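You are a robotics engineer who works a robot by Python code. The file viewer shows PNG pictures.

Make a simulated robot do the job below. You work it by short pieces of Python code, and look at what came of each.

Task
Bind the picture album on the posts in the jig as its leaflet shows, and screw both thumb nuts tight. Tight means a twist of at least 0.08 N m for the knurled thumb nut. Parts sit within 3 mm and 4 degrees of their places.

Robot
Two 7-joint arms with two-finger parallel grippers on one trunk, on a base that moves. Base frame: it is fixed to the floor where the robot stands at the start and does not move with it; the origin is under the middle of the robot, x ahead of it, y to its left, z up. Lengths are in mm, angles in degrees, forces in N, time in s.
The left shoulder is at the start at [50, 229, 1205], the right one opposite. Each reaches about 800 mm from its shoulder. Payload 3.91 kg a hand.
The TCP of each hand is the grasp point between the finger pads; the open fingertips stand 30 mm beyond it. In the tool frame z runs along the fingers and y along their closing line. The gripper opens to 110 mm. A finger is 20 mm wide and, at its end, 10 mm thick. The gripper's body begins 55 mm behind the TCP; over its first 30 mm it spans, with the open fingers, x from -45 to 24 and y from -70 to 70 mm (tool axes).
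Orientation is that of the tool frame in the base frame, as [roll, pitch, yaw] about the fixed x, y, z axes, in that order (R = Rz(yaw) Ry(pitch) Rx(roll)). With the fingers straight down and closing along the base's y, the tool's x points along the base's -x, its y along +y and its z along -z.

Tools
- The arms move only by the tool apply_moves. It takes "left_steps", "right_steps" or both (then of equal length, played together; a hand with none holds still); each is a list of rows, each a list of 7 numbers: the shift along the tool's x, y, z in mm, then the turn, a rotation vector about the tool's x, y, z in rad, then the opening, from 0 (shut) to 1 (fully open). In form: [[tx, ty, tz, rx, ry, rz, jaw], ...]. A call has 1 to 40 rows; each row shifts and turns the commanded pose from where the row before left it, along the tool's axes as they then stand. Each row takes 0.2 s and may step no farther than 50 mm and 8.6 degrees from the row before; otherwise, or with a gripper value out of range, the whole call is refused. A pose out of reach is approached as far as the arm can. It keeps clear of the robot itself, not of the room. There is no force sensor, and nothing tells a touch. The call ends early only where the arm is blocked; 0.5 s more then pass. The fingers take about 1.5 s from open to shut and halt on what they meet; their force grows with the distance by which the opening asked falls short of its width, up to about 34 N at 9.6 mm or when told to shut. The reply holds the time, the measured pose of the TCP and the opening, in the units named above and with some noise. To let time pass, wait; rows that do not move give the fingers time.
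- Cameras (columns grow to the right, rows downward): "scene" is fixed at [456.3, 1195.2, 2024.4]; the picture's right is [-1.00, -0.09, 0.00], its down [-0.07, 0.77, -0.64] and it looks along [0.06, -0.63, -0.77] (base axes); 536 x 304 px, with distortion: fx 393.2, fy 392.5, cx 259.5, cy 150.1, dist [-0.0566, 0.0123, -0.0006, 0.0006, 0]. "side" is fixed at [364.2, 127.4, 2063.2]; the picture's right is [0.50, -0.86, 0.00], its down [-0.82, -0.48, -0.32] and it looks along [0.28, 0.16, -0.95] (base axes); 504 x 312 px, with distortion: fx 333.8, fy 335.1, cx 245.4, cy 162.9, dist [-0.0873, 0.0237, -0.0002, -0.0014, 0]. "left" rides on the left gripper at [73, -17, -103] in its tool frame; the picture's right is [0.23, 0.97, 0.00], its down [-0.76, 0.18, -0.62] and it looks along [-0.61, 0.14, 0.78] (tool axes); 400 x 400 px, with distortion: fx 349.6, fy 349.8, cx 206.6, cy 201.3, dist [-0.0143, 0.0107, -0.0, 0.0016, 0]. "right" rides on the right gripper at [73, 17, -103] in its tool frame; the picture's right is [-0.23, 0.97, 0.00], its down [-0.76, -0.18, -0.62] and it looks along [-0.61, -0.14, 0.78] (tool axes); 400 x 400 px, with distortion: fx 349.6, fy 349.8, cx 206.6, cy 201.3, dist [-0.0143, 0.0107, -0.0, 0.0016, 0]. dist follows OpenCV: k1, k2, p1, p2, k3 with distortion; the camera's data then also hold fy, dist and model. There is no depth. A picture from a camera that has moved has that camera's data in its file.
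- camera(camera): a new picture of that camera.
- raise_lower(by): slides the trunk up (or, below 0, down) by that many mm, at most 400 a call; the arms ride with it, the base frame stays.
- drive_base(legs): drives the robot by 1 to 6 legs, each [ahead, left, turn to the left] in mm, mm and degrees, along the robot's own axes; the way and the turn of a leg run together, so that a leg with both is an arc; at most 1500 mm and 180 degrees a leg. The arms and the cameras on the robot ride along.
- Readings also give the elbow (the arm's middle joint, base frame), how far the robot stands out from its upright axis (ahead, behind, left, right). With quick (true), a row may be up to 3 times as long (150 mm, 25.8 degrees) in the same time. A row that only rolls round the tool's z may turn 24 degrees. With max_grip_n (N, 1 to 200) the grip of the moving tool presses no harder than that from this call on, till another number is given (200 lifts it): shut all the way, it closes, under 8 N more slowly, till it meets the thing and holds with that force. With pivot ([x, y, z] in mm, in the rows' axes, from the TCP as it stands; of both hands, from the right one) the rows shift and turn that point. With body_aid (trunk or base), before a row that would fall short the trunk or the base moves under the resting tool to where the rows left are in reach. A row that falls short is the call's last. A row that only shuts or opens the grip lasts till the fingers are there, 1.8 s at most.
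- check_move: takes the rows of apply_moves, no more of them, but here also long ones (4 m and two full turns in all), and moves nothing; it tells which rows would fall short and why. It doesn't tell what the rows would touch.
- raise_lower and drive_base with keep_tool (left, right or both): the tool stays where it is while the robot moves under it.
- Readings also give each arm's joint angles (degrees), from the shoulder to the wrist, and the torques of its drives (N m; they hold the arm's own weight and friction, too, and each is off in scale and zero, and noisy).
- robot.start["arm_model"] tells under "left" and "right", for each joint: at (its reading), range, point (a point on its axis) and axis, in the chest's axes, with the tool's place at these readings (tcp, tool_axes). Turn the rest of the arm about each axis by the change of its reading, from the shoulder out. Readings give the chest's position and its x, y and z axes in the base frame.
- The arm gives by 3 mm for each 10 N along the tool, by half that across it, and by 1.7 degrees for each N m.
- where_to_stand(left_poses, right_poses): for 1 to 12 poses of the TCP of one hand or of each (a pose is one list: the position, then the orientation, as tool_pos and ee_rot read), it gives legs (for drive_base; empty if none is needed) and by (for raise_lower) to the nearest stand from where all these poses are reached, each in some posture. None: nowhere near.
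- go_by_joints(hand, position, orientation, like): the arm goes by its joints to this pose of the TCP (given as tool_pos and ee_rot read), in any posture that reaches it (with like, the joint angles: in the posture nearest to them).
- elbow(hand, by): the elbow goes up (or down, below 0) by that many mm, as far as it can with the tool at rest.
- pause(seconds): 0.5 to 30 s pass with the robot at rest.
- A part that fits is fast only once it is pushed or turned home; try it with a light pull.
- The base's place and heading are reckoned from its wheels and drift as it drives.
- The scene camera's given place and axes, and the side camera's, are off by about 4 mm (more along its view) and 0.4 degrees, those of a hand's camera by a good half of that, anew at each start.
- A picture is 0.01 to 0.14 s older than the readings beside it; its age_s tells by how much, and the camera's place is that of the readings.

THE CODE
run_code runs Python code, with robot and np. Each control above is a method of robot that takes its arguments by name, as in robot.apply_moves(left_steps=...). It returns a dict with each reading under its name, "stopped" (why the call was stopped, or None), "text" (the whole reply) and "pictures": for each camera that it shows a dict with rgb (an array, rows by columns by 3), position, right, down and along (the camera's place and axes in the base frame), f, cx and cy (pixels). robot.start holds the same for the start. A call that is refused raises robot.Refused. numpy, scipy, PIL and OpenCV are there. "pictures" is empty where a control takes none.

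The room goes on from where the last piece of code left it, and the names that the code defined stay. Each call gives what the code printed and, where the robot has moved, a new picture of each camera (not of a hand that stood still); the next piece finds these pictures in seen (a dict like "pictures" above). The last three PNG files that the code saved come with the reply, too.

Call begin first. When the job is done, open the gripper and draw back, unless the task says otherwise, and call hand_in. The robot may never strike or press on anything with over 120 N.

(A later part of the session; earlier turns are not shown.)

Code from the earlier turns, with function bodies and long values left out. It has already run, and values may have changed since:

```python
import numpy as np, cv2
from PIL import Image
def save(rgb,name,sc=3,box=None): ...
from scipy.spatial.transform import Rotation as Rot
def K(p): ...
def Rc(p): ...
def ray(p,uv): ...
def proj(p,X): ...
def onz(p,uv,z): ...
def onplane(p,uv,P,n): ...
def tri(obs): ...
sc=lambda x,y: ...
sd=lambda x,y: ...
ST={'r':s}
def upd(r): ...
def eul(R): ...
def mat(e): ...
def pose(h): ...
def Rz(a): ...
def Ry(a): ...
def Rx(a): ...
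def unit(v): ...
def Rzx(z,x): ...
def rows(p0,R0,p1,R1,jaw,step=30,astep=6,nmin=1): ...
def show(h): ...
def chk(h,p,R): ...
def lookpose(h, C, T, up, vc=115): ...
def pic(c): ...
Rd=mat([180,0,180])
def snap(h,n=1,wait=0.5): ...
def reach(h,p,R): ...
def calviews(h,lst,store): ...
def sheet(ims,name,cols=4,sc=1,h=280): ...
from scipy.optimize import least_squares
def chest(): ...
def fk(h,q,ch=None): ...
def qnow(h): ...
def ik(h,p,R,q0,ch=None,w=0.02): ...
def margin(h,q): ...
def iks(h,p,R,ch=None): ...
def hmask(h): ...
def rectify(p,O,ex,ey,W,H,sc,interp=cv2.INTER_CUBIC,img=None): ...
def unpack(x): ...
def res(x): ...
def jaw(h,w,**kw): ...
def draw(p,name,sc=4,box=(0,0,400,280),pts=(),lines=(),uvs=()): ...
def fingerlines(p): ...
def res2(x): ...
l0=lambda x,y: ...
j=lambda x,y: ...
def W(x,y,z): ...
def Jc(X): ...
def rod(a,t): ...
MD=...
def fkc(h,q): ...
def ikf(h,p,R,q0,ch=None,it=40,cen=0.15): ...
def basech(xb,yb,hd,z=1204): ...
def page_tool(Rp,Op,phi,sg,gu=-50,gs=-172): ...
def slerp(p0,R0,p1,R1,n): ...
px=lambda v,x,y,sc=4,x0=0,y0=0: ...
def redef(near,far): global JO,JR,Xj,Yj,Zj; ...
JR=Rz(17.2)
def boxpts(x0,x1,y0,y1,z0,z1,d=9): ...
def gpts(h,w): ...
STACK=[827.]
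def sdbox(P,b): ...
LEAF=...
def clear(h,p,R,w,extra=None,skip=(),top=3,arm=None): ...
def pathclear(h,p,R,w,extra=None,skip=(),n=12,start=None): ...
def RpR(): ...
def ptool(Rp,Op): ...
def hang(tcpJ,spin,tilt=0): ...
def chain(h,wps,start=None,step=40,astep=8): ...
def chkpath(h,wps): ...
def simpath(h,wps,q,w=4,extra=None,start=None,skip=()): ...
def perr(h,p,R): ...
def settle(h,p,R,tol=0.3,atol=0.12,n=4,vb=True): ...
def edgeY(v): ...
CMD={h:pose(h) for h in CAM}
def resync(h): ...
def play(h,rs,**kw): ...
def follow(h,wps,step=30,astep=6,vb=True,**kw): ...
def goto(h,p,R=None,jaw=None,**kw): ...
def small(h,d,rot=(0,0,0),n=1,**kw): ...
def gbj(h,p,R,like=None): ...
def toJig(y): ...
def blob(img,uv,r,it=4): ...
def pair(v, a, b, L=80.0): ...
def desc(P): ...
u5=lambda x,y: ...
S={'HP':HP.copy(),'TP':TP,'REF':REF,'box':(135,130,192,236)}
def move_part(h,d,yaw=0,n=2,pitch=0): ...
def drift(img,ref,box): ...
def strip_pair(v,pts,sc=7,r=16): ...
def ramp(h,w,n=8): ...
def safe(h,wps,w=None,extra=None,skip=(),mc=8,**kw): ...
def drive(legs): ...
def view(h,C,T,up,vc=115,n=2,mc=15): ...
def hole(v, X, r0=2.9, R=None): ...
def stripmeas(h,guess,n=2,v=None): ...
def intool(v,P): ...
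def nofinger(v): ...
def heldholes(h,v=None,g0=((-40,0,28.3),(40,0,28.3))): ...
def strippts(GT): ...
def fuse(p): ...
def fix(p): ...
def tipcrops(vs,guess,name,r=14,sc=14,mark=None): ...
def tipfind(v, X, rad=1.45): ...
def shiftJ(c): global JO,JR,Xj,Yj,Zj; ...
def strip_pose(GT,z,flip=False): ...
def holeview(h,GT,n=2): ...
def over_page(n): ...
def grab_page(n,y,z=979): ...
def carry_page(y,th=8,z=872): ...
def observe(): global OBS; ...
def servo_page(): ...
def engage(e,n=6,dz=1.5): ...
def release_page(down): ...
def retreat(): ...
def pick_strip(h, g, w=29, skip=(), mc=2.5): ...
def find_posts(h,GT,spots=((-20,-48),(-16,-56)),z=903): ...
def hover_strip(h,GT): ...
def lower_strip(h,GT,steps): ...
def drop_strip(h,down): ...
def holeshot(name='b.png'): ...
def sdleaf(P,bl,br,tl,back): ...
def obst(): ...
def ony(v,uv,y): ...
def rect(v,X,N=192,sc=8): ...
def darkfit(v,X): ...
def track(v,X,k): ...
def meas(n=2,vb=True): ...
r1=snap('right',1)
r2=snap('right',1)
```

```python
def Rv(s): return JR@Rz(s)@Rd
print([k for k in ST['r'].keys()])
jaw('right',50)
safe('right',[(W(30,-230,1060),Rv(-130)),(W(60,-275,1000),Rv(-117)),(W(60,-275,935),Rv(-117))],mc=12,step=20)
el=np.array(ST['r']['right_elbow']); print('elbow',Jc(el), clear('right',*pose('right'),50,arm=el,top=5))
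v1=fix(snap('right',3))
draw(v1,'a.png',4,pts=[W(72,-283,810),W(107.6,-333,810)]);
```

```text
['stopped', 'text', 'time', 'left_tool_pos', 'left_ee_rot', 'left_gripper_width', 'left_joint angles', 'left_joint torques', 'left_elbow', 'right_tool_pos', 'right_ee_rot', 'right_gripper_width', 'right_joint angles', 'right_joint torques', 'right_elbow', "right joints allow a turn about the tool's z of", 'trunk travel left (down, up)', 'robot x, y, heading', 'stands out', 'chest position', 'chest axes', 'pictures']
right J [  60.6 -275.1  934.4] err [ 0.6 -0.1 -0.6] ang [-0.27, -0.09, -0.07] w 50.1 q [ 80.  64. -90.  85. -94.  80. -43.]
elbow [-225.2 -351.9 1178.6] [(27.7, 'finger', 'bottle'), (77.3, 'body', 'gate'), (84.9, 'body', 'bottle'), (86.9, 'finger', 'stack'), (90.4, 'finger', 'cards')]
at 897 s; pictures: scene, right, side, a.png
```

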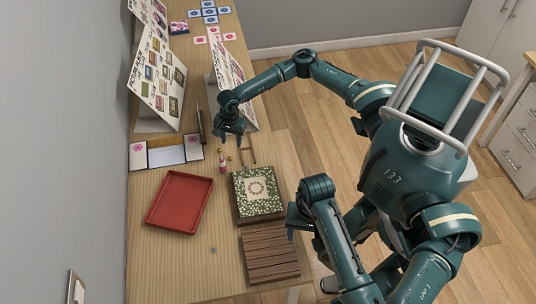

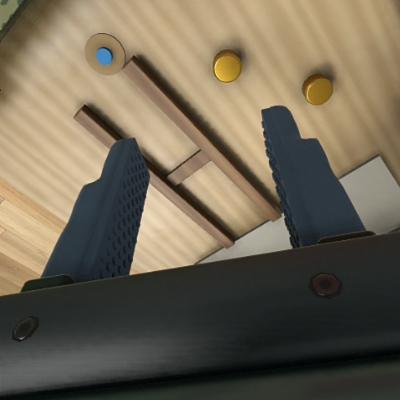

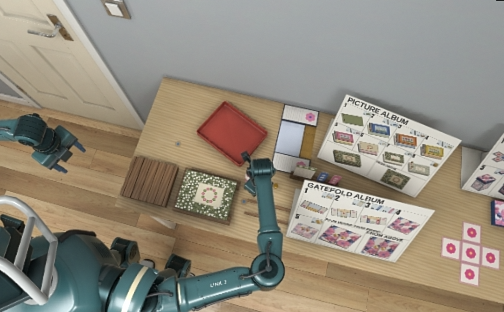

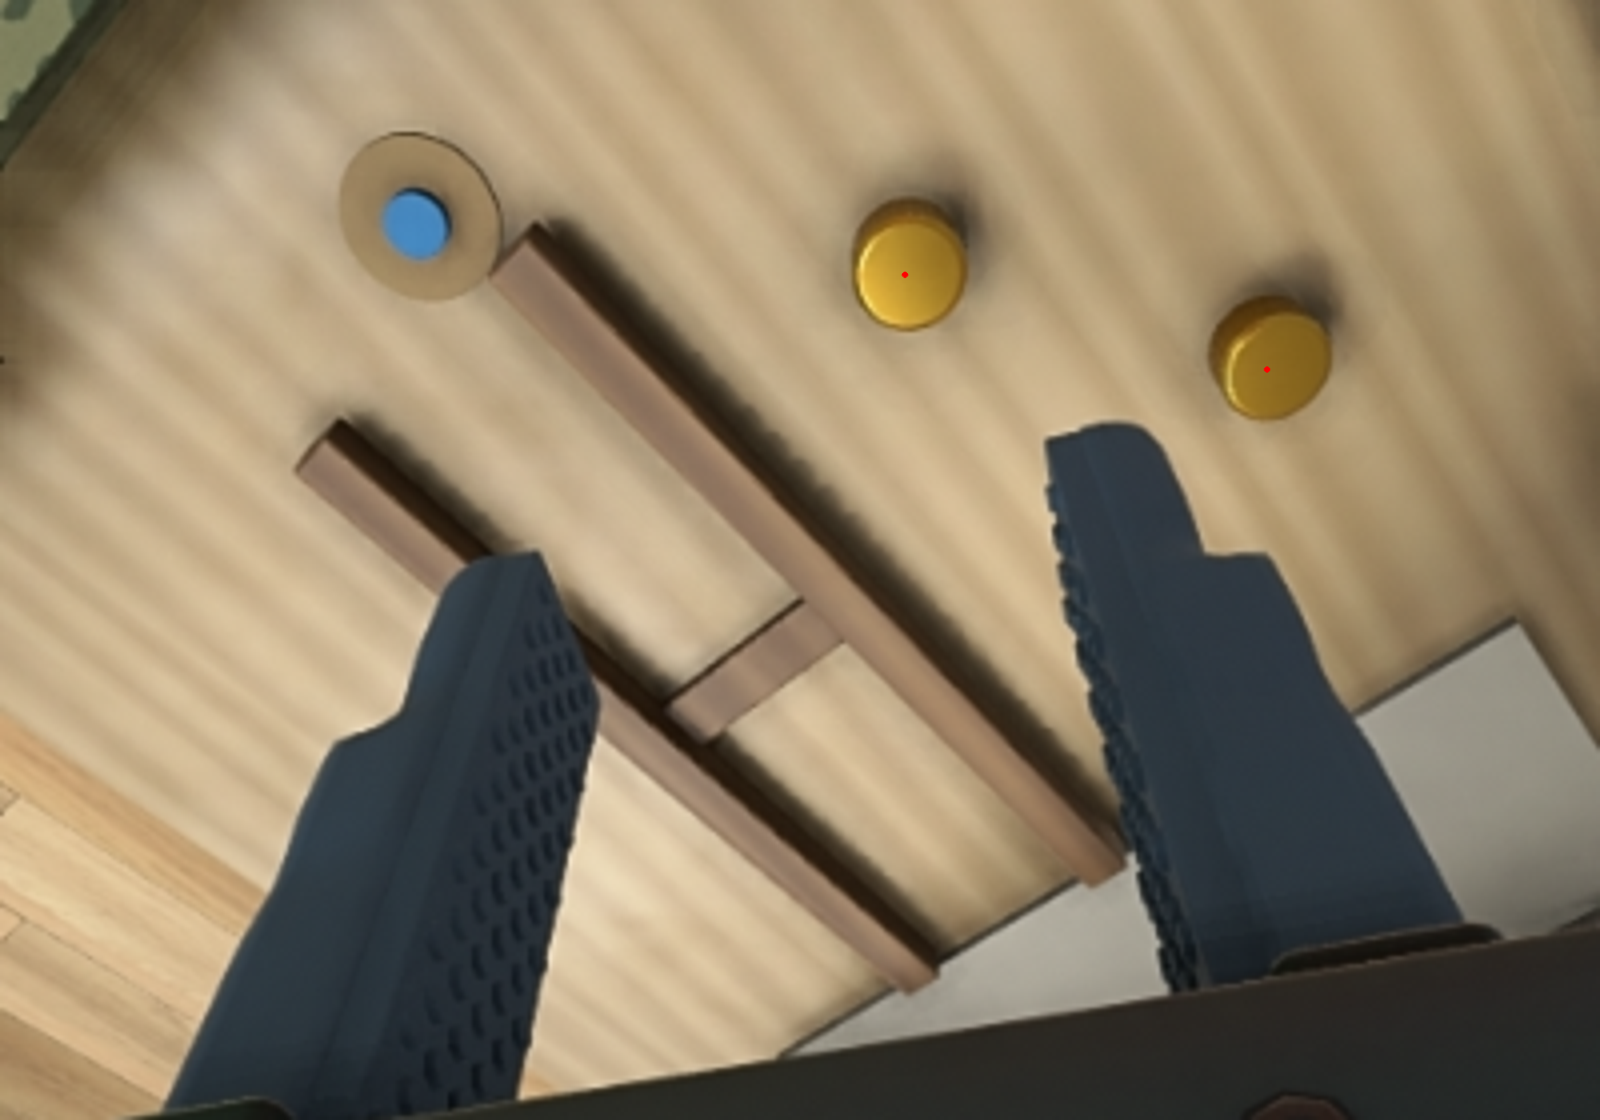

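```python
jaw('right',38)
safe('right',[(W(70,-284,900),Rv(-117)),(W(71,-284,865),Rv(-117))],mc=8,step=12)
v2=fix(snap('right',3))
u=proj(v2,W(72,-283,806))[0].astype(int)
draw(v2,'a.png',12,(u[0]-40,u[1]-40,u[0]+40,u[1]+40),pts=[W(72,-283,810)]); print(u)
```

```text
right J [  72.8 -281.9  864.3] err [ 1.8  2.1 -0.7] ang [-0.13, -0.04, 0.03] w 38.0 q [ 72.  58. -92.  75. -95.  72. -47.]
[202 117]
at 900 s; pictures: scene, right, side, a.png
```

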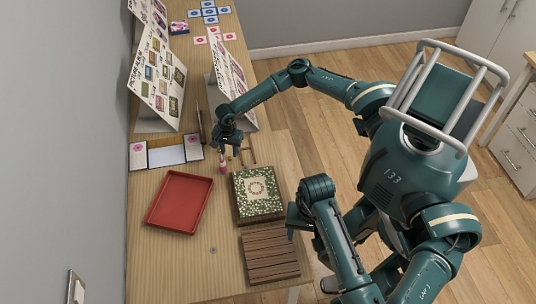

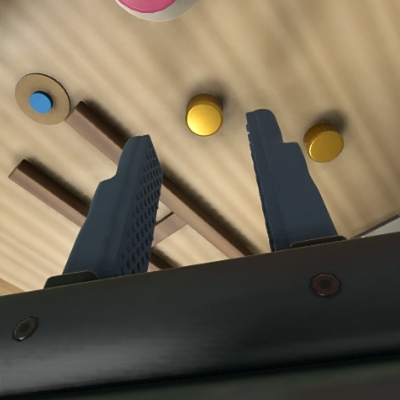

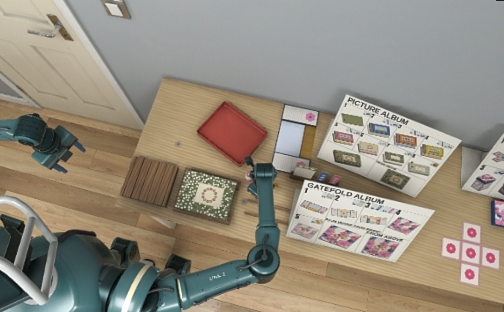

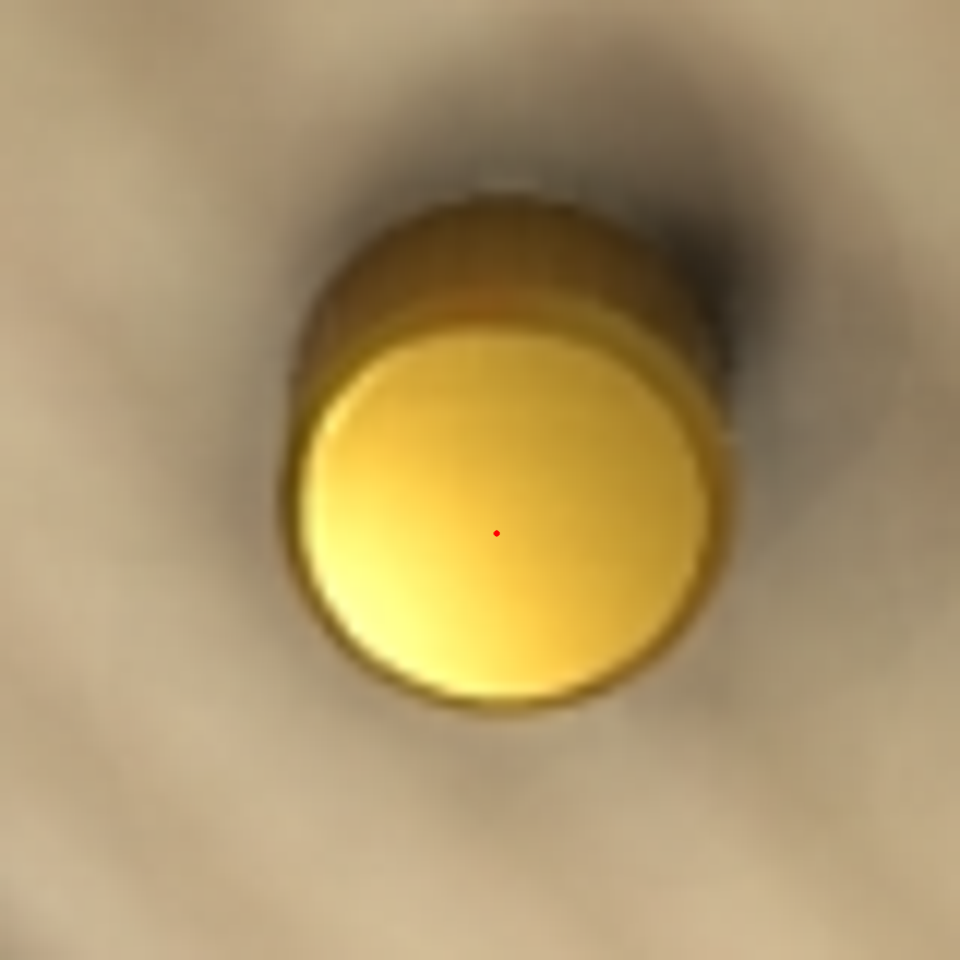

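```python
from scipy.spatial import ConvexHull
def nutpts(C,r,h,ax=None,c=0.8):
    ax=np.array([0,0,1.]) if ax is None else ax; e1=unit(np.cross(ax,[0.3,1,0.1])); e2=np.cross(ax,e1); a=np.linspace(0,2*np.pi,72,endpoint=False)
    ring=np.cos(a)[:,None]*e1+np.sin(a)[:,None]*e2
    return np.vstack([C+rr*ring+z*ax for rr,z in ((r-c,0),(r,c),(r,h-c),(r-c,h))])
def hulld(U,pts):
    E=ConvexHull(U).equations; return (pts@E[:,:2].T+E[:,2]).max(1)
def nutedge(v,C,r,h,ax=None,rng=6,thr=0.42):
    U=proj(v,nutpts(C,r,h,ax)); H=ConvexHull(U); c=U[H.vertices].mean(0); im=np.asarray(v['rgb'],np.float32)
    out=[]
    for a in np.linspace(0,2*np.pi,72,endpoint=False):
        d=np.array([np.cos(a),np.sin(a)]); E=H.equations; den=E[:,:2]@d; t=np.min(np.where(den>1e-6,-(E[:,:2]@c+E[:,2])/np.maximum(den,1e-6),1e9))
        rr=np.arange(t-rng,t+rng,.05); pr=cv2.remap(im,(c[0]+rr*d[0]).astype(np.float32)[None],(c[1]+rr*d[1]).astype(np.float32)[None],cv2.INTER_LINEAR)[0]
        y=(pr[:,0]-pr[:,2])/(pr[:,0]+pr[:,2]+4); idx=np.where(y>thr)[0]
        if len(idx)==0 or idx[-1]>len(rr)-25: continue
        k=idx[-1]
        if y[min(k+50,len(y)-1)]<0.0: continue   # a finger lies behind or before the edge
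        out.append(c+rr[k]*d)
    return np.array(out)
def ring(C,r,ax=None):
    P=nutpts(C,r,2,ax,0)[:72]; return np.vstack([P[::3],P[:1]])
def shownut(v,C,r,h,name='a.png',ax=None,pts=(),half=40,sc=10):
    ax_=np.array([0,0,1.]) if ax is None else ax
    u=proj(v,C+ax_*h/2)[0].astype(int)
    return draw(v,name,sc,(u[0]-half,u[1]-half,u[0]+half,u[1]+half),lines=[ring(C+.8*ax_,r,ax),ring(C+h*ax_,r-.8,ax)],uvs=pts)
C=W(72.5,-282.5,800.4); r,h=9,10
for it in range(2):
    pts=nutedge(v2,C,r,h)
    f=least_squares(lambda x:hulld(proj(v2,nutpts(np.r_[x[:2],800.4],x[2],x[3])),pts),[C[0],C[1],r,h],loss='cauchy',f_scale=.3,diff_step=1e-4)
    C=np.r_[f.x[:2],800.4]; r,h=f.x[2:]; print(Jc(C),r,h,np.median(abs(f.fun)),len(pts))
shownut(v2,C,r,h,pts=pts);
```

```text
[  73.1 -282.3  800.4] 8.624184375287538 10.90092645732755 0.1083770055897304 68
[  73.1 -282.3  800.4] 8.615561131072239 10.933032734347602 0.10237330835160918 68
at 900 s; pictures: a.png
```

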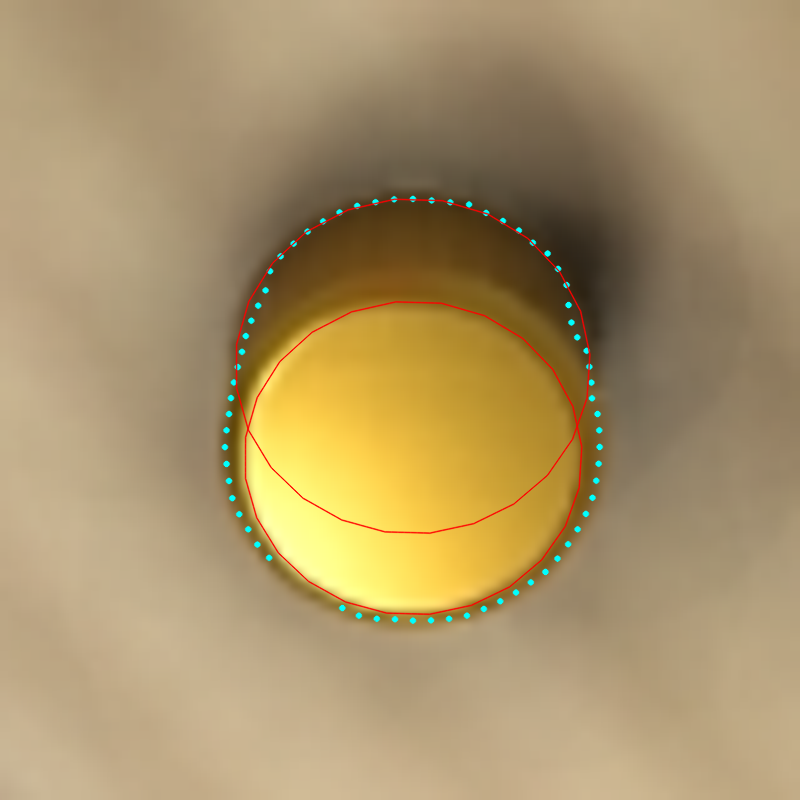

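```python
def fitnut(v,C,r=8.9,h=11.5,thr=0.34,free=False):
    C=np.array(C,float)
    for it in range(2):
        pts=nutedge(v,C,r,h,thr=thr,rng=6 if it==0 else 3.5)
        if free:
            f=least_squares(lambda x:hulld(proj(v,nutpts(C+[x[0],x[1],0],x[2],x[3])),pts),[0,0,r,h],loss='cauchy',f_scale=.3); r,h=f.x[2:]
        else: f=least_squares(lambda x:hulld(proj(v,nutpts(C+[x[0],x[1],0],r,h)),pts),[0,0],loss='cauchy',f_scale=.3)
        C=C+[f.x[0],f.x[1],0]
    return C,r,h,pts,np.median(abs(f.fun))
C,r,h,pts,m=fitnut(v2,C,free=True); print(Jc(C),r,h,len(pts),m,intool(v2,C))
jaw('right',32)
T=intool(v2,C); p,R=CMD['right']
safe('right',[(p+R@np.array([T[0],T[1],T[2]-43]),R)],mc=4,step=5)
v3=fix(snap('right',3)); C,r,h,pts,m=fitnut(v3,C,free=True); print(Jc(C),r,h,len(pts),m,intool(v3,C))
shownut(v3,C,r,h,pts=pts,half=60,sc=8);
```

```text
[  73.2 -282.3  800.4] 8.792877093978454 11.043859342054072 72 0.09227691438194086 [ 0.4  0.9 63.3]
right J [  72.7 -283.2  843.1] err [ 0.7  0.9 -1.6] ang [-0.18, 0.09, 0.03] w 32.0 q [ 70.  57. -92.  73. -95.  69. -48.]
[  73.5 -283.4  800.4] 8.872200284782469 10.748162378144986 70 0.13978851152957184 [-0.1  0.6 42.5]
at 903 s; pictures: scene, right, side, a.png
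```

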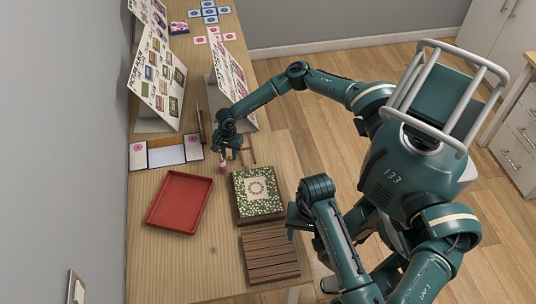

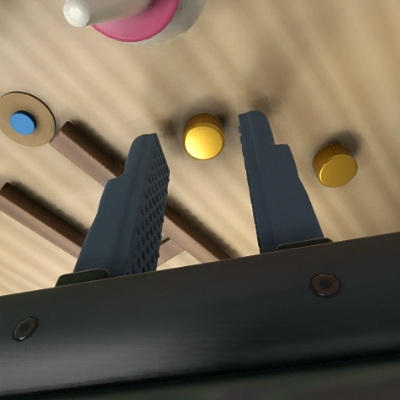

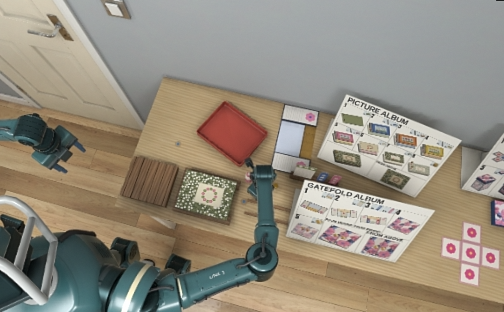

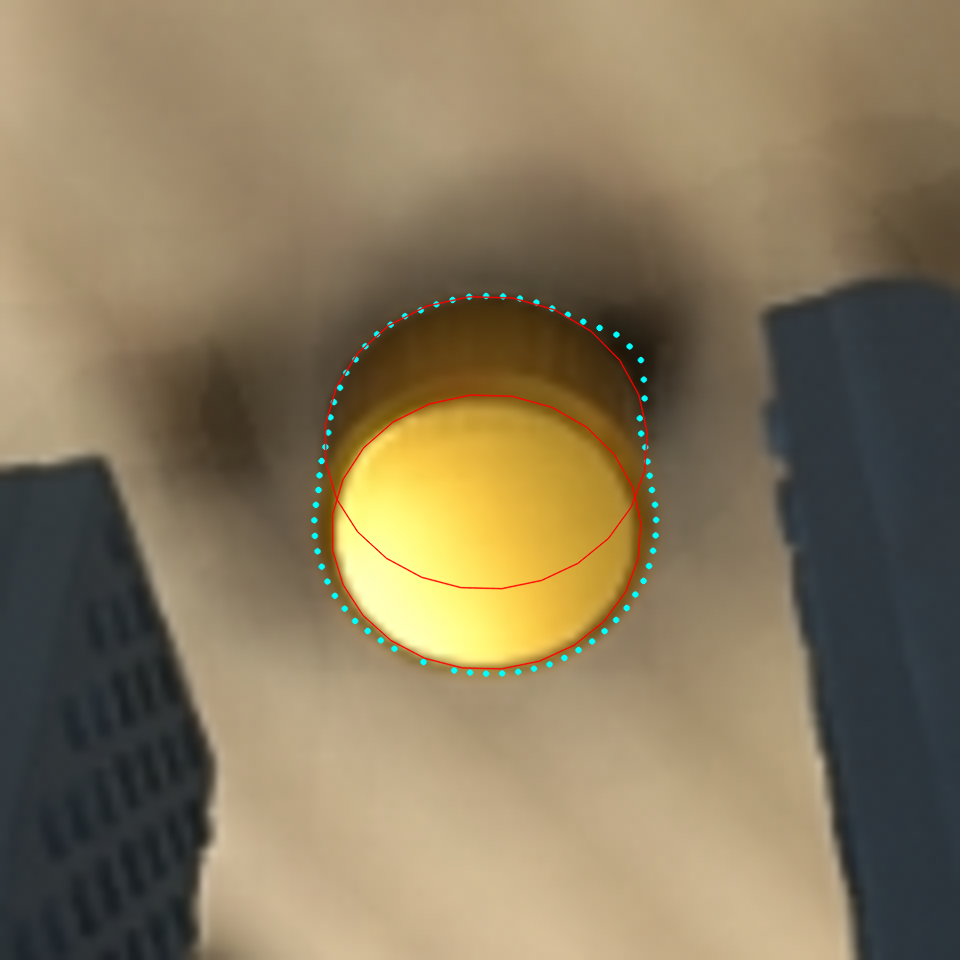

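```python
NR,NH=8.85,11.0
def nut_in_tool(C,n=3):
    Ts=[]
    for i in range(n):
        v=fix(snap('right',1,0.5 if i==0 else 0)); C,_,_,pts,m=fitnut(v,C,NR,NH); Ts.append(intool(v,C))
    return np.mean(Ts,0),C,v,pts
T,C,v,pts=nut_in_tool(C); print(T)
p,R=CMD['right']; follow('right',[(p+R@np.array([T[0],T[1],T[2]-35.5]),R)],step=2)
T,C,v,pts=nut_in_tool(C); print(T)
p,R=CMD['right']; follow('right',[(p+R@np.array([T[0]*.6,T[1]*.6,T[2]-32.5]),R)],step=1.5)
T,C,v,pts=nut_in_tool(C,5); print(T,Jc(C)); shownut(v,C,NR,NH,pts=pts,half=60,sc=8);
```

```text
[ 0.1  0.5 42.7]
right J [  72.9 -282.1  837.6] err [0.5 2.1 0.1] ang [-0.13, -0.04, 0.03] w 32.0 q [ 70.  56. -92.  72. -95.  68. -48.]
[-0.7  0.4 37.2]
right J [  72.8 -284.2  832.1] err [ 0.3  0.5 -0.7] ang [-0.22, 0.0, -0.07] w 32.0 q [ 69.  56. -92.  71. -95.  68. -49.]
[ 0.6 -1.  31.6] [  72.6 -282.6  800.4]
at 906 s; pictures: scene, right, side, a.png
```

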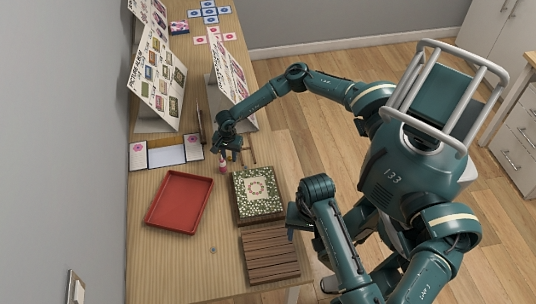

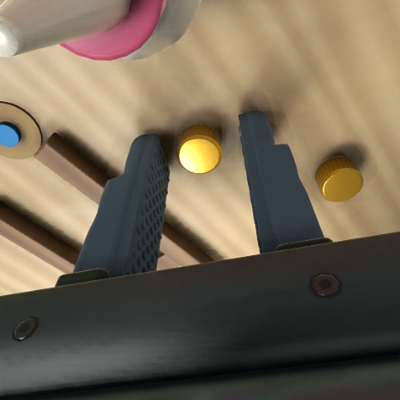

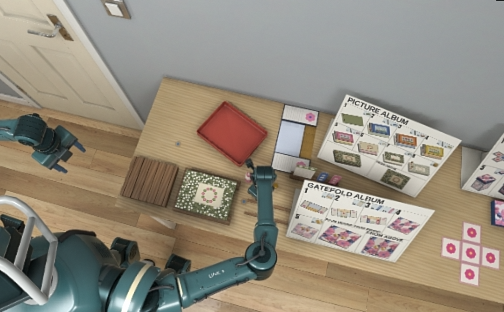

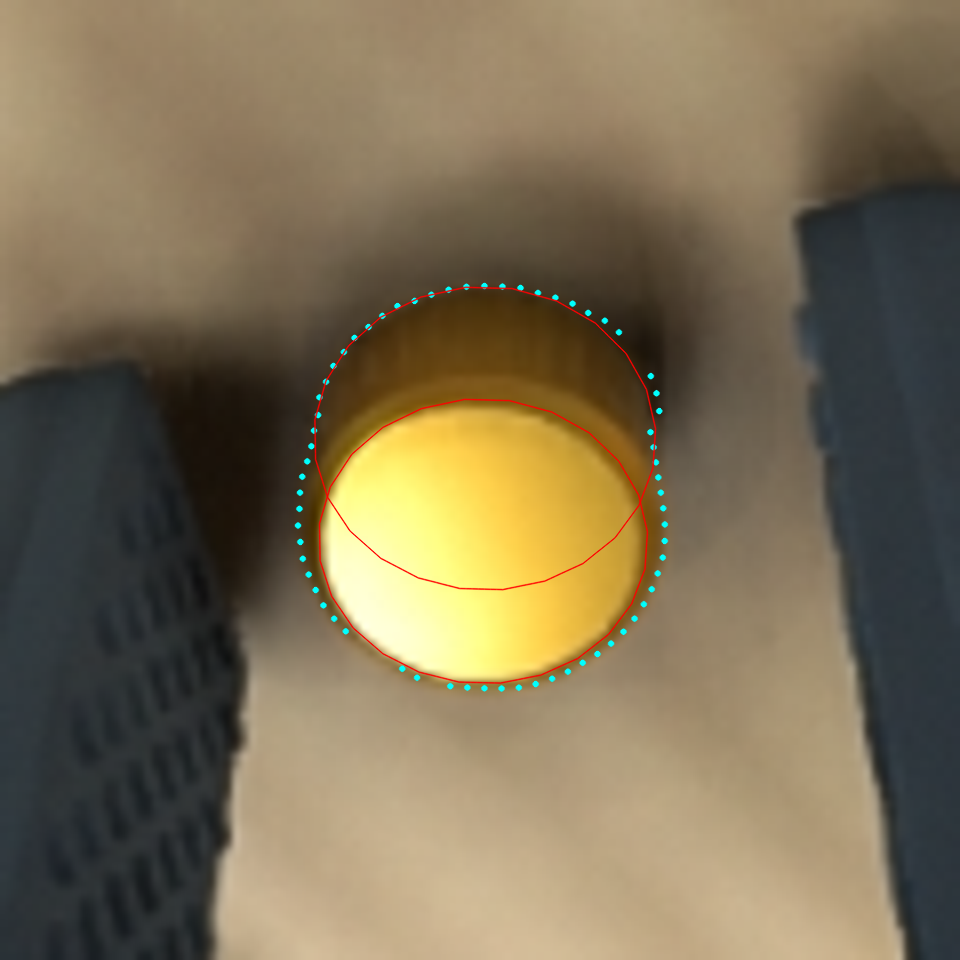

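```python
p,R=CMD['right']; follow('right',[(p+R@np.array([T[0]*.6,T[1]*.5,-0.9]),R)],step=1.5)
T,C,v,pts=nut_in_tool(C,5); print(T,Jc(C))
ramp('right',22,4); print('grip',jaw('right',0,max_grip_n=18)); upd(robot.pause(seconds=0.8))
T,C,v,pts=nut_in_tool(C,5); print(T,Jc(C),ST['r']['right_gripper_width']); a1=shownut(v,C,NR,NH,None,pts=pts,half=45,sc=8)
small('right',(0,0,15),n=6); v=fix(snap('right',2)); NT=T.copy()
a2=shownut(v,v['tp']+v['tR']@T,NR,NH,None,half=45,sc=8); Image.fromarray(np.hstack([a1,a2])).save('a.png'); print(ST['r']['right_gripper_width'])
```

```text
right J [  73.4 -284.2  832.4] err [ 1.2 -0.1 -1.3] ang [-0.22, 0.0, -0.07] w 32.0 q [ 69.  56. -92.  71. -95.  68. -48.]
[ 0.5 -0.1 31.3] [  73.3 -283.2  800.4]
grip 17.7
[ 0.4  0.2 31.3] [  73.4 -283.4  800.4] 17.7
17.7
at 913 s; pictures: scene, right, side, a.png
```

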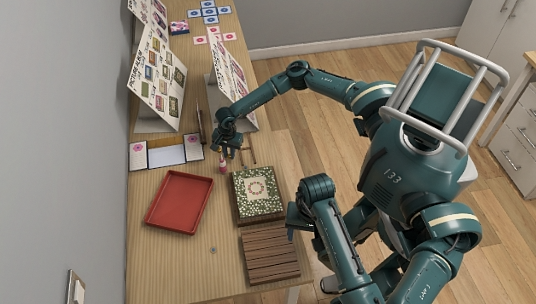

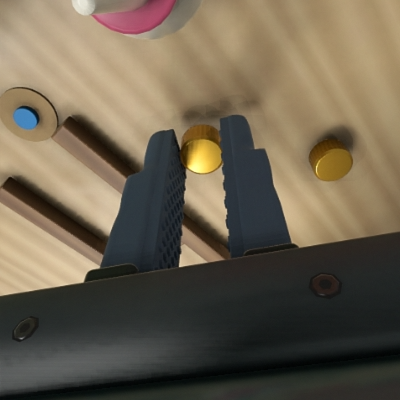

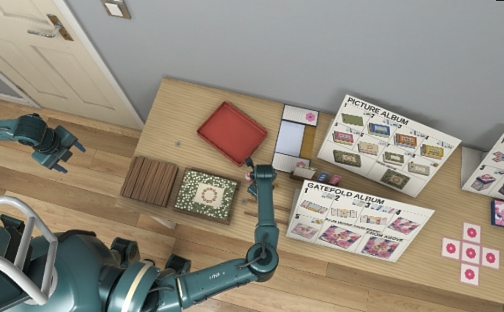

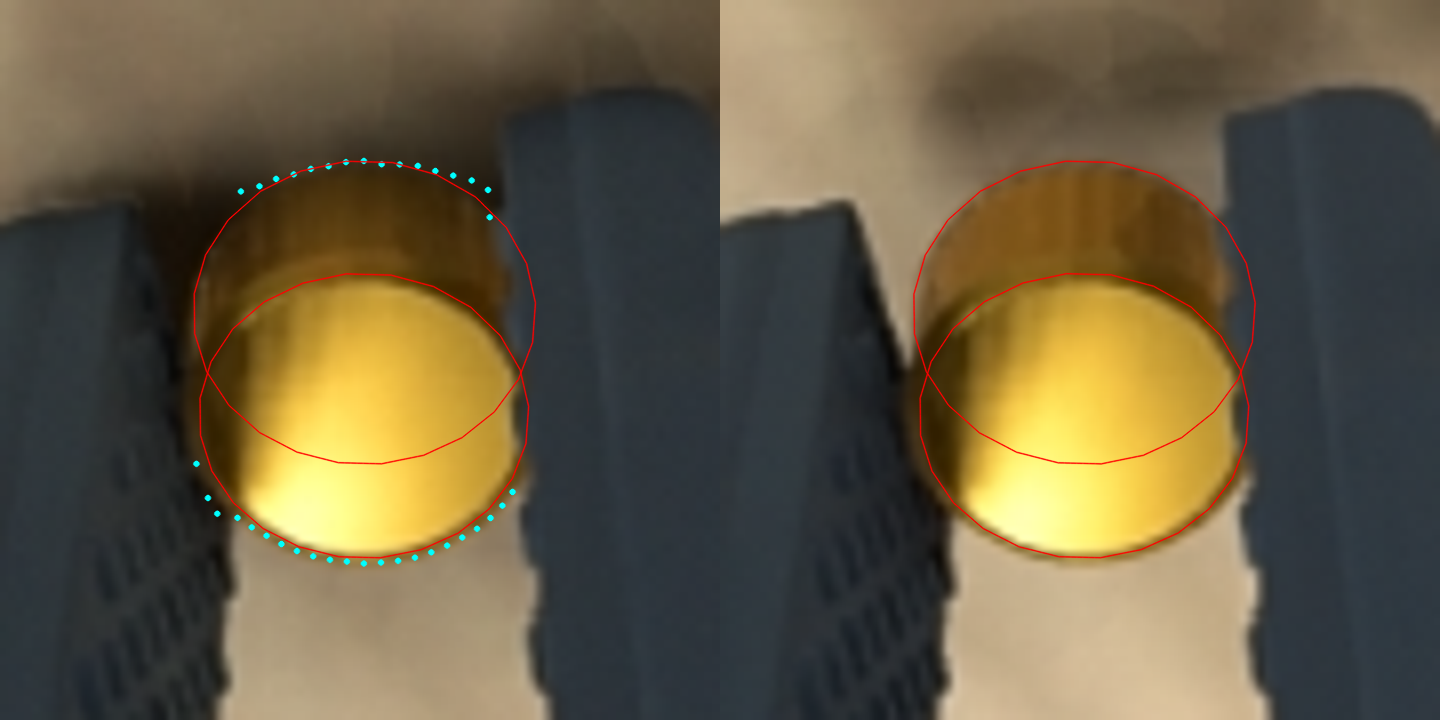

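```python
safe('right',[(W(66,-280,960),Rv(-117)),(W(20,-170,1000),Rv(-100))],w=18,mc=8,step=15)
def sweepd(P):
    # distance of J points from the space that the spinning right hand needs over either post
    d=[]
    for x in (-40,40):
        rho=np.hypot(P[:,0]-x,P[:,1]); z=P[:,2]
        for r,z0,z1 in ((36,845,940),(74,930,990),(114,966,1050),(70,1000,1200)):
            d.append(np.hypot(np.maximum(rho-r,0),np.maximum(np.maximum(z0-z,z-z1),0)).min())
    return min(d)
res=[]; q0=qnow('left'); G=np.vstack(list(gpts('left',110).values()))
for az in (90,105,120,135):
  for D in (200,230):
    for zc in (862,):
      for roll in range(0,360,30):
        for vc in (50,115):
            Cc=W(D*np.cos(np.radians(az)),D*np.sin(np.radians(az)),zc); Tt=W(0,0,855); d=unit(Tt-Cc)
            up=Rot.from_rotvec(d*np.radians(roll)).apply([0,0,1.])
            p,R=lookpose('left',Cc,Tt,up,vc); c=clear('left',p,R,110,top=1)[0]; s=sweepd(Jc(G@R.T+p))
            if c[0]<6 or s<10: continue
            best=min((ikf('left',p,R,qq) for qq in (q0,np.array([60,30,-90,90,0,-40,0.]),np.array([40,30,-60,100,90,-60,90.]),np.array([40,30,-60,100,-90,60,-90.]))),key=lambda x:x[1])
            res.append((round(best[1],1),az,D,zc,roll,vc,c,round(s),best[0].round().astype(int).tolist(),Jc(p).round().tolist()))
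for r in sorted(res,key=lambda x:(x[0]>1,x[2],x[1]))[:40]: print(r)
print(MD['left'][5].T)
```

```text
right J [  20.1 -168.5  998.7] err [ 0.1  1.5 -1.3] ang [-0.18, 0.13, -0.07] w 17.7 q [ 85.  63. -87. 106. -92.  90. -38.]
(np.float64(0.0), 120, 230, 862, 150, 115, (14.4, 'finger', 'rack'), 10, [38, 38, -80, 111, 41, -16, 23], [-42.0, 97.0, 880.0])
(np.float64(0.0), 120, 230, 862, 180, 50, (10.9, 'cam', 'rack'), 18, [30, 37, -78, 119, -12, -24, 38], [-55.0, 95.0, 904.0])
(np.float64(0.0), 120, 230, 862, 180, 115, (11.8, 'cam', 'rack'), 16, [36, 35, -82, 118, 2, -33, 30], [-52.0, 90.0, 883.0])
(np.float64(0.0), 135, 230, 862, 180, 115, (25.0, 'finger', 'jig'), 11, [22, 26, -77, 120, -18, -51, 38], [-74.0, 74.0, 883.0])
[[ -66.  -23. -147.    2. -164. -115. -172.]
 [ 170.  147.  147.  144.  164.  115.  172.]]
at 917 s; pictures: scene, right, side
```

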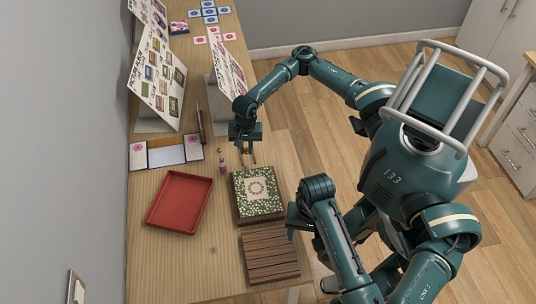

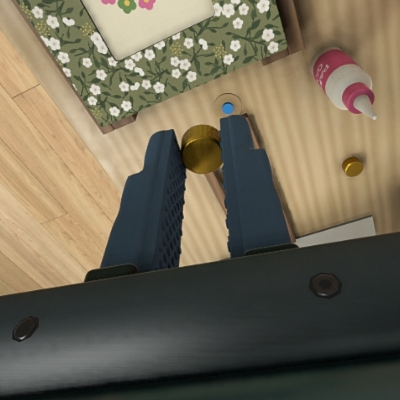

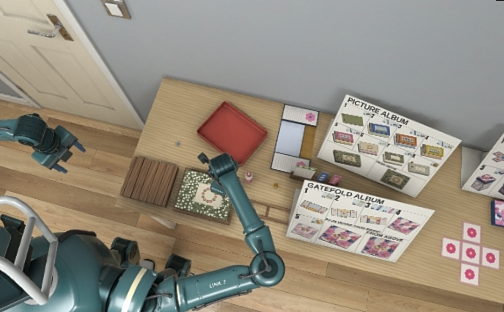

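```python
az,D=130,250
Cc=W(D*np.cos(np.radians(az)),D*np.sin(np.radians(az)),858); Tt=W(0,0,855)
SP,SR=lookpose('left',Cc,Tt,[0,0,-1.],115)
G=np.vstack(list(gpts('left',100).values())); print(Jc(SP),clear('left',SP,SR,100),sweepd(Jc(G@SR.T+SP)))
pu=SP+JR@np.array([-20,40,200.]); q,err=ikf('left',pu,SR,np.array([22,26,-77,120,-18,-51,38.])); print(q,err)
print(ikf('left',SP,SR,q))
r=gbj('left',pu,SR,like=[float(x) for x in q]); print(r['text'][:200]); print(Jc(pose('left')[0]),qnow('left'),Jc(np.array(ST['r']['left_elbow'])))
```

```text
[-80.3  95.5 881.5] [(32.5, 'finger', 'rack'), (32.8, 'cam', 'table'), (38.5, 'finger', 'jig')] 26.379708454650856
[ 43.4  33.8 -64.1 144.   17.4 -77.3  33.6] 67.95672660867265
(array([ 20.6,  32. , -75.2, 122.6, -14.4, -43.1,  34.8]), np.float64(2.799213746640164e-13))
Traceback (most recent call last):
  File "code122", line 8, in <module>
    r=gbj('left',pu,SR,like=[float(x) for x in q]); print(r['text'][:200]); print(Jc(pose('left')[0]),qnow('left'),Jc(np.array(ST['r']['left_elbow'])))
  File "code32", line 26, in gbj
    r=_gbj0(h,p,R,like); CMD[h]=(np.array(p,float),R); return r
  File "code15", line 4, in gbj
    r=upd(robot.go_by_joints(hand=h,position=[float(v) for v in p],orientation=[float(v) for v in eul(R)],**kw)); show(h); return r
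          ~~~~~~~~~~~~~~~~~~^^^^^^^^^^^^^^^^^^^^^^^^^^^^^^^^^^^^^^^^^^^^^^^^^^^^^^^^^^^^^^^^^^^^^^^^^^^^^^^^^^^
Refused: it found no way there; nothing moved
at 917 s; pictures: scene, side
```

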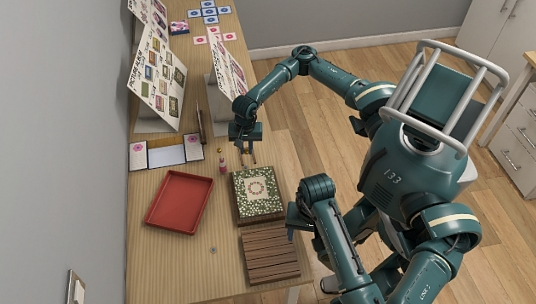

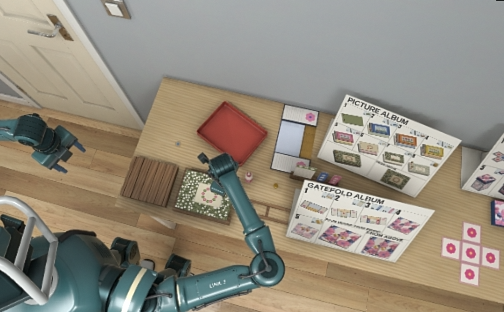

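```python
qs=np.array([20.6,32,-75.2,122.6,-14.4,-43.1,34.8])
for d in ((80,60,130),(100,70,150),(110,40,170)):
    pu=SP+JR@np.array(d,float); q,err=ikf('left',pu,SR,qs); print(d,Jc(pu),q,err)
pu=SP+JR@np.array([100,70,150.]); q,err=ikf('left',pu,SR,qs)
try:
    r=gbj('left',pu,SR,like=[float(x) for x in q]); print(Jc(pose('left')[0]),qnow('left'),Jc(np.array(ST['r']['left_elbow'])))
except Exception as ex: print(ex)
```

```text
(80, 60, 130) [  -0.3  155.5 1011.5] [ 43.9  44.3 -66.9 132.4  20.9 -47.4  28.3] 2.813605685961325e-13
(100, 70, 150) [  19.7  165.5 1031.5] [ 48.9  46.1 -66.  130.8  28.1 -46.   26.4] 3.126388037344441e-13
(110, 40, 170) [  29.7  135.5 1051.5] [ 52.3  38.8 -65.1 128.   29.7 -51.6  26.1] 7.066314993858563e-14
left pos [478.2, 662.3, 1031.4] rot [154.4, 61.4, 119.2] w 70.1 q [49.6, 46.2, -66.6, 130.7, 28.2, -45.9, 26.7] elb [169.6, 1003.2, 1064.5] t 919.0
[  19.9  164.6 1031.4] [ 49.6  46.2 -66.6 130.7  28.2 -45.9  26.7] [-169.3  583.8 1064.5]
at 919 s; pictures: scene, left, side
```

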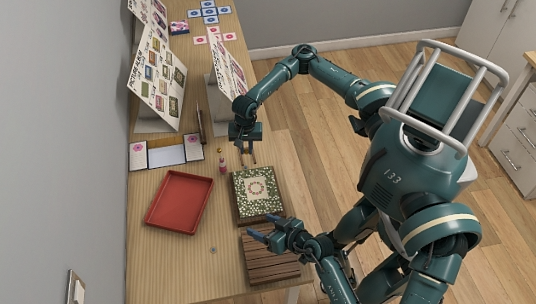

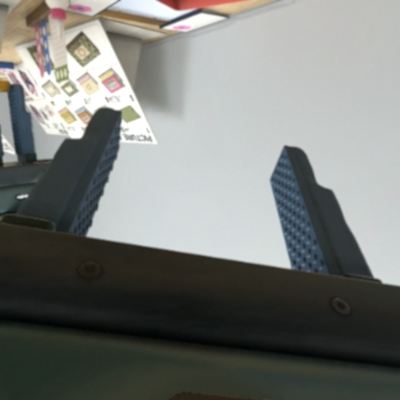

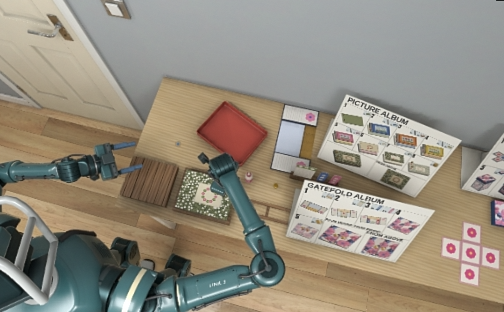

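```python
jaw('left',100)
safe('left',[(SP+JR@np.array([15,10,50.]),SR),(SP,SR)],mc=15,step=15)
print('elbow',Jc(np.array(ST['r']['left_elbow'])))
a=np.radians(130); dirv=JR@np.array([np.cos(a),np.sin(a),0])
Rt=Rot.from_rotvec(np.radians(25)*unit(np.cross([0,0,-1.],dirv))).as_matrix()@Rv(-50)
Nb=W(5,-6,895)
safe('right',[(W(20,-60,980),Rv(-50)),(Nb-Rt@NT,Rt)],w=18,mc=15,step=15)
vl=fix(snap('left',4)); u=proj(vl,Nb)[0].astype(int)
draw(vl,'a.png',12,(u[0]-45,u[1]-35,u[0]+45,u[1]+35),pts=[Nb]);
```

```text
left J [-80.   94.7 880.7] err [ 0.3 -0.8 -0.8] ang [0.06, 0.01, 0.03] w 99.5 q [ 20.  32. -75. 122. -14. -43.  34.]
elbow [-250.5  520.9  950.4]
right J [ 13.3 -15.6 920.1] err [-0.3  1.  -3.1] ang [-0.19, 0.08, -0.19] w 17.7 q [ 73.  43. -87.  93. -78.  80. -85.]
at 927 s; pictures: scene, right, left, side, a.png
```

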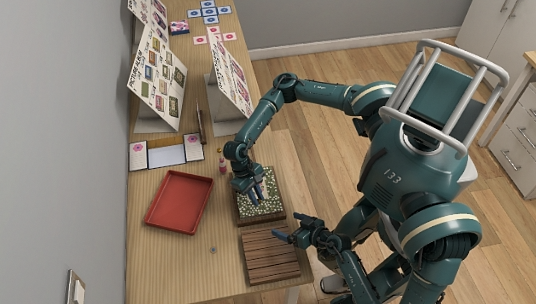

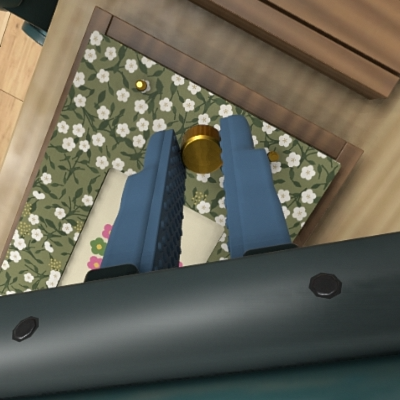

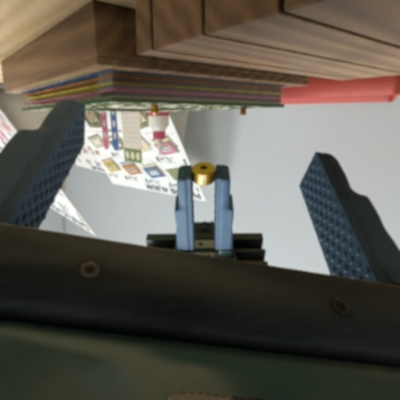

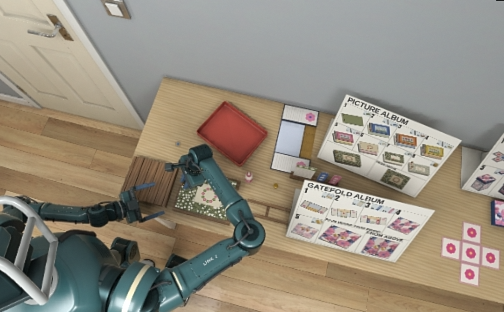

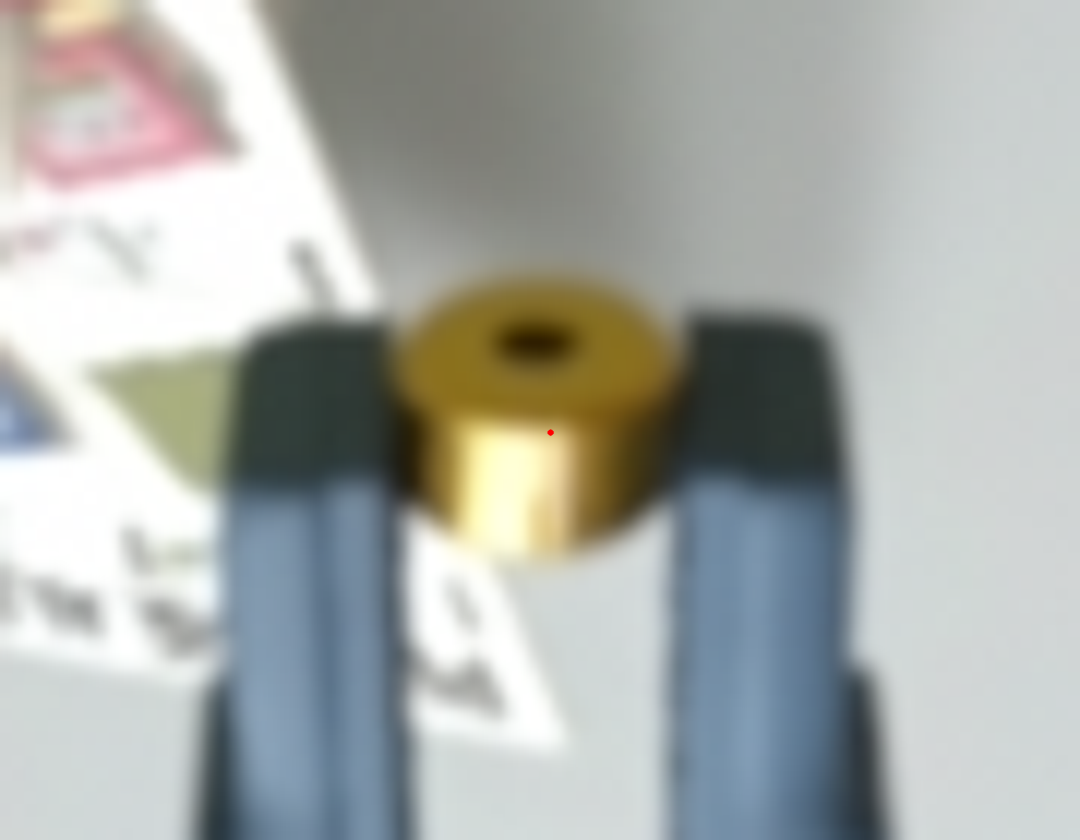

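```python
def at(nb,s): R=Rv(s); return W(*nb)-R@NT,R
VS=[]
for nb,s in (((-5,-32,925),-90),((40,-12,885),-90),((44,-4,878),-44),((38,-10,880),-140),((-40,-12,885),-90)):
    safe('right',[at(nb,s)],w=18,mc=12,step=15,vb=False); VS.append(fix(snap('right',3)))
Image.fromarray(np.vstack([np.hstack([draw(v,None,1.5,pts=[W(40,0,851),W(-40,0,851)]) for v in VS[:3]]),np.hstack([draw(v,None,1.5,pts=[W(40,0,851),W(-40,0,851)]) for v in VS[3:]+VS[:1]])])).save('a.png')
```

```text
at 941 s; pictures: scene, right, side, a.png
```

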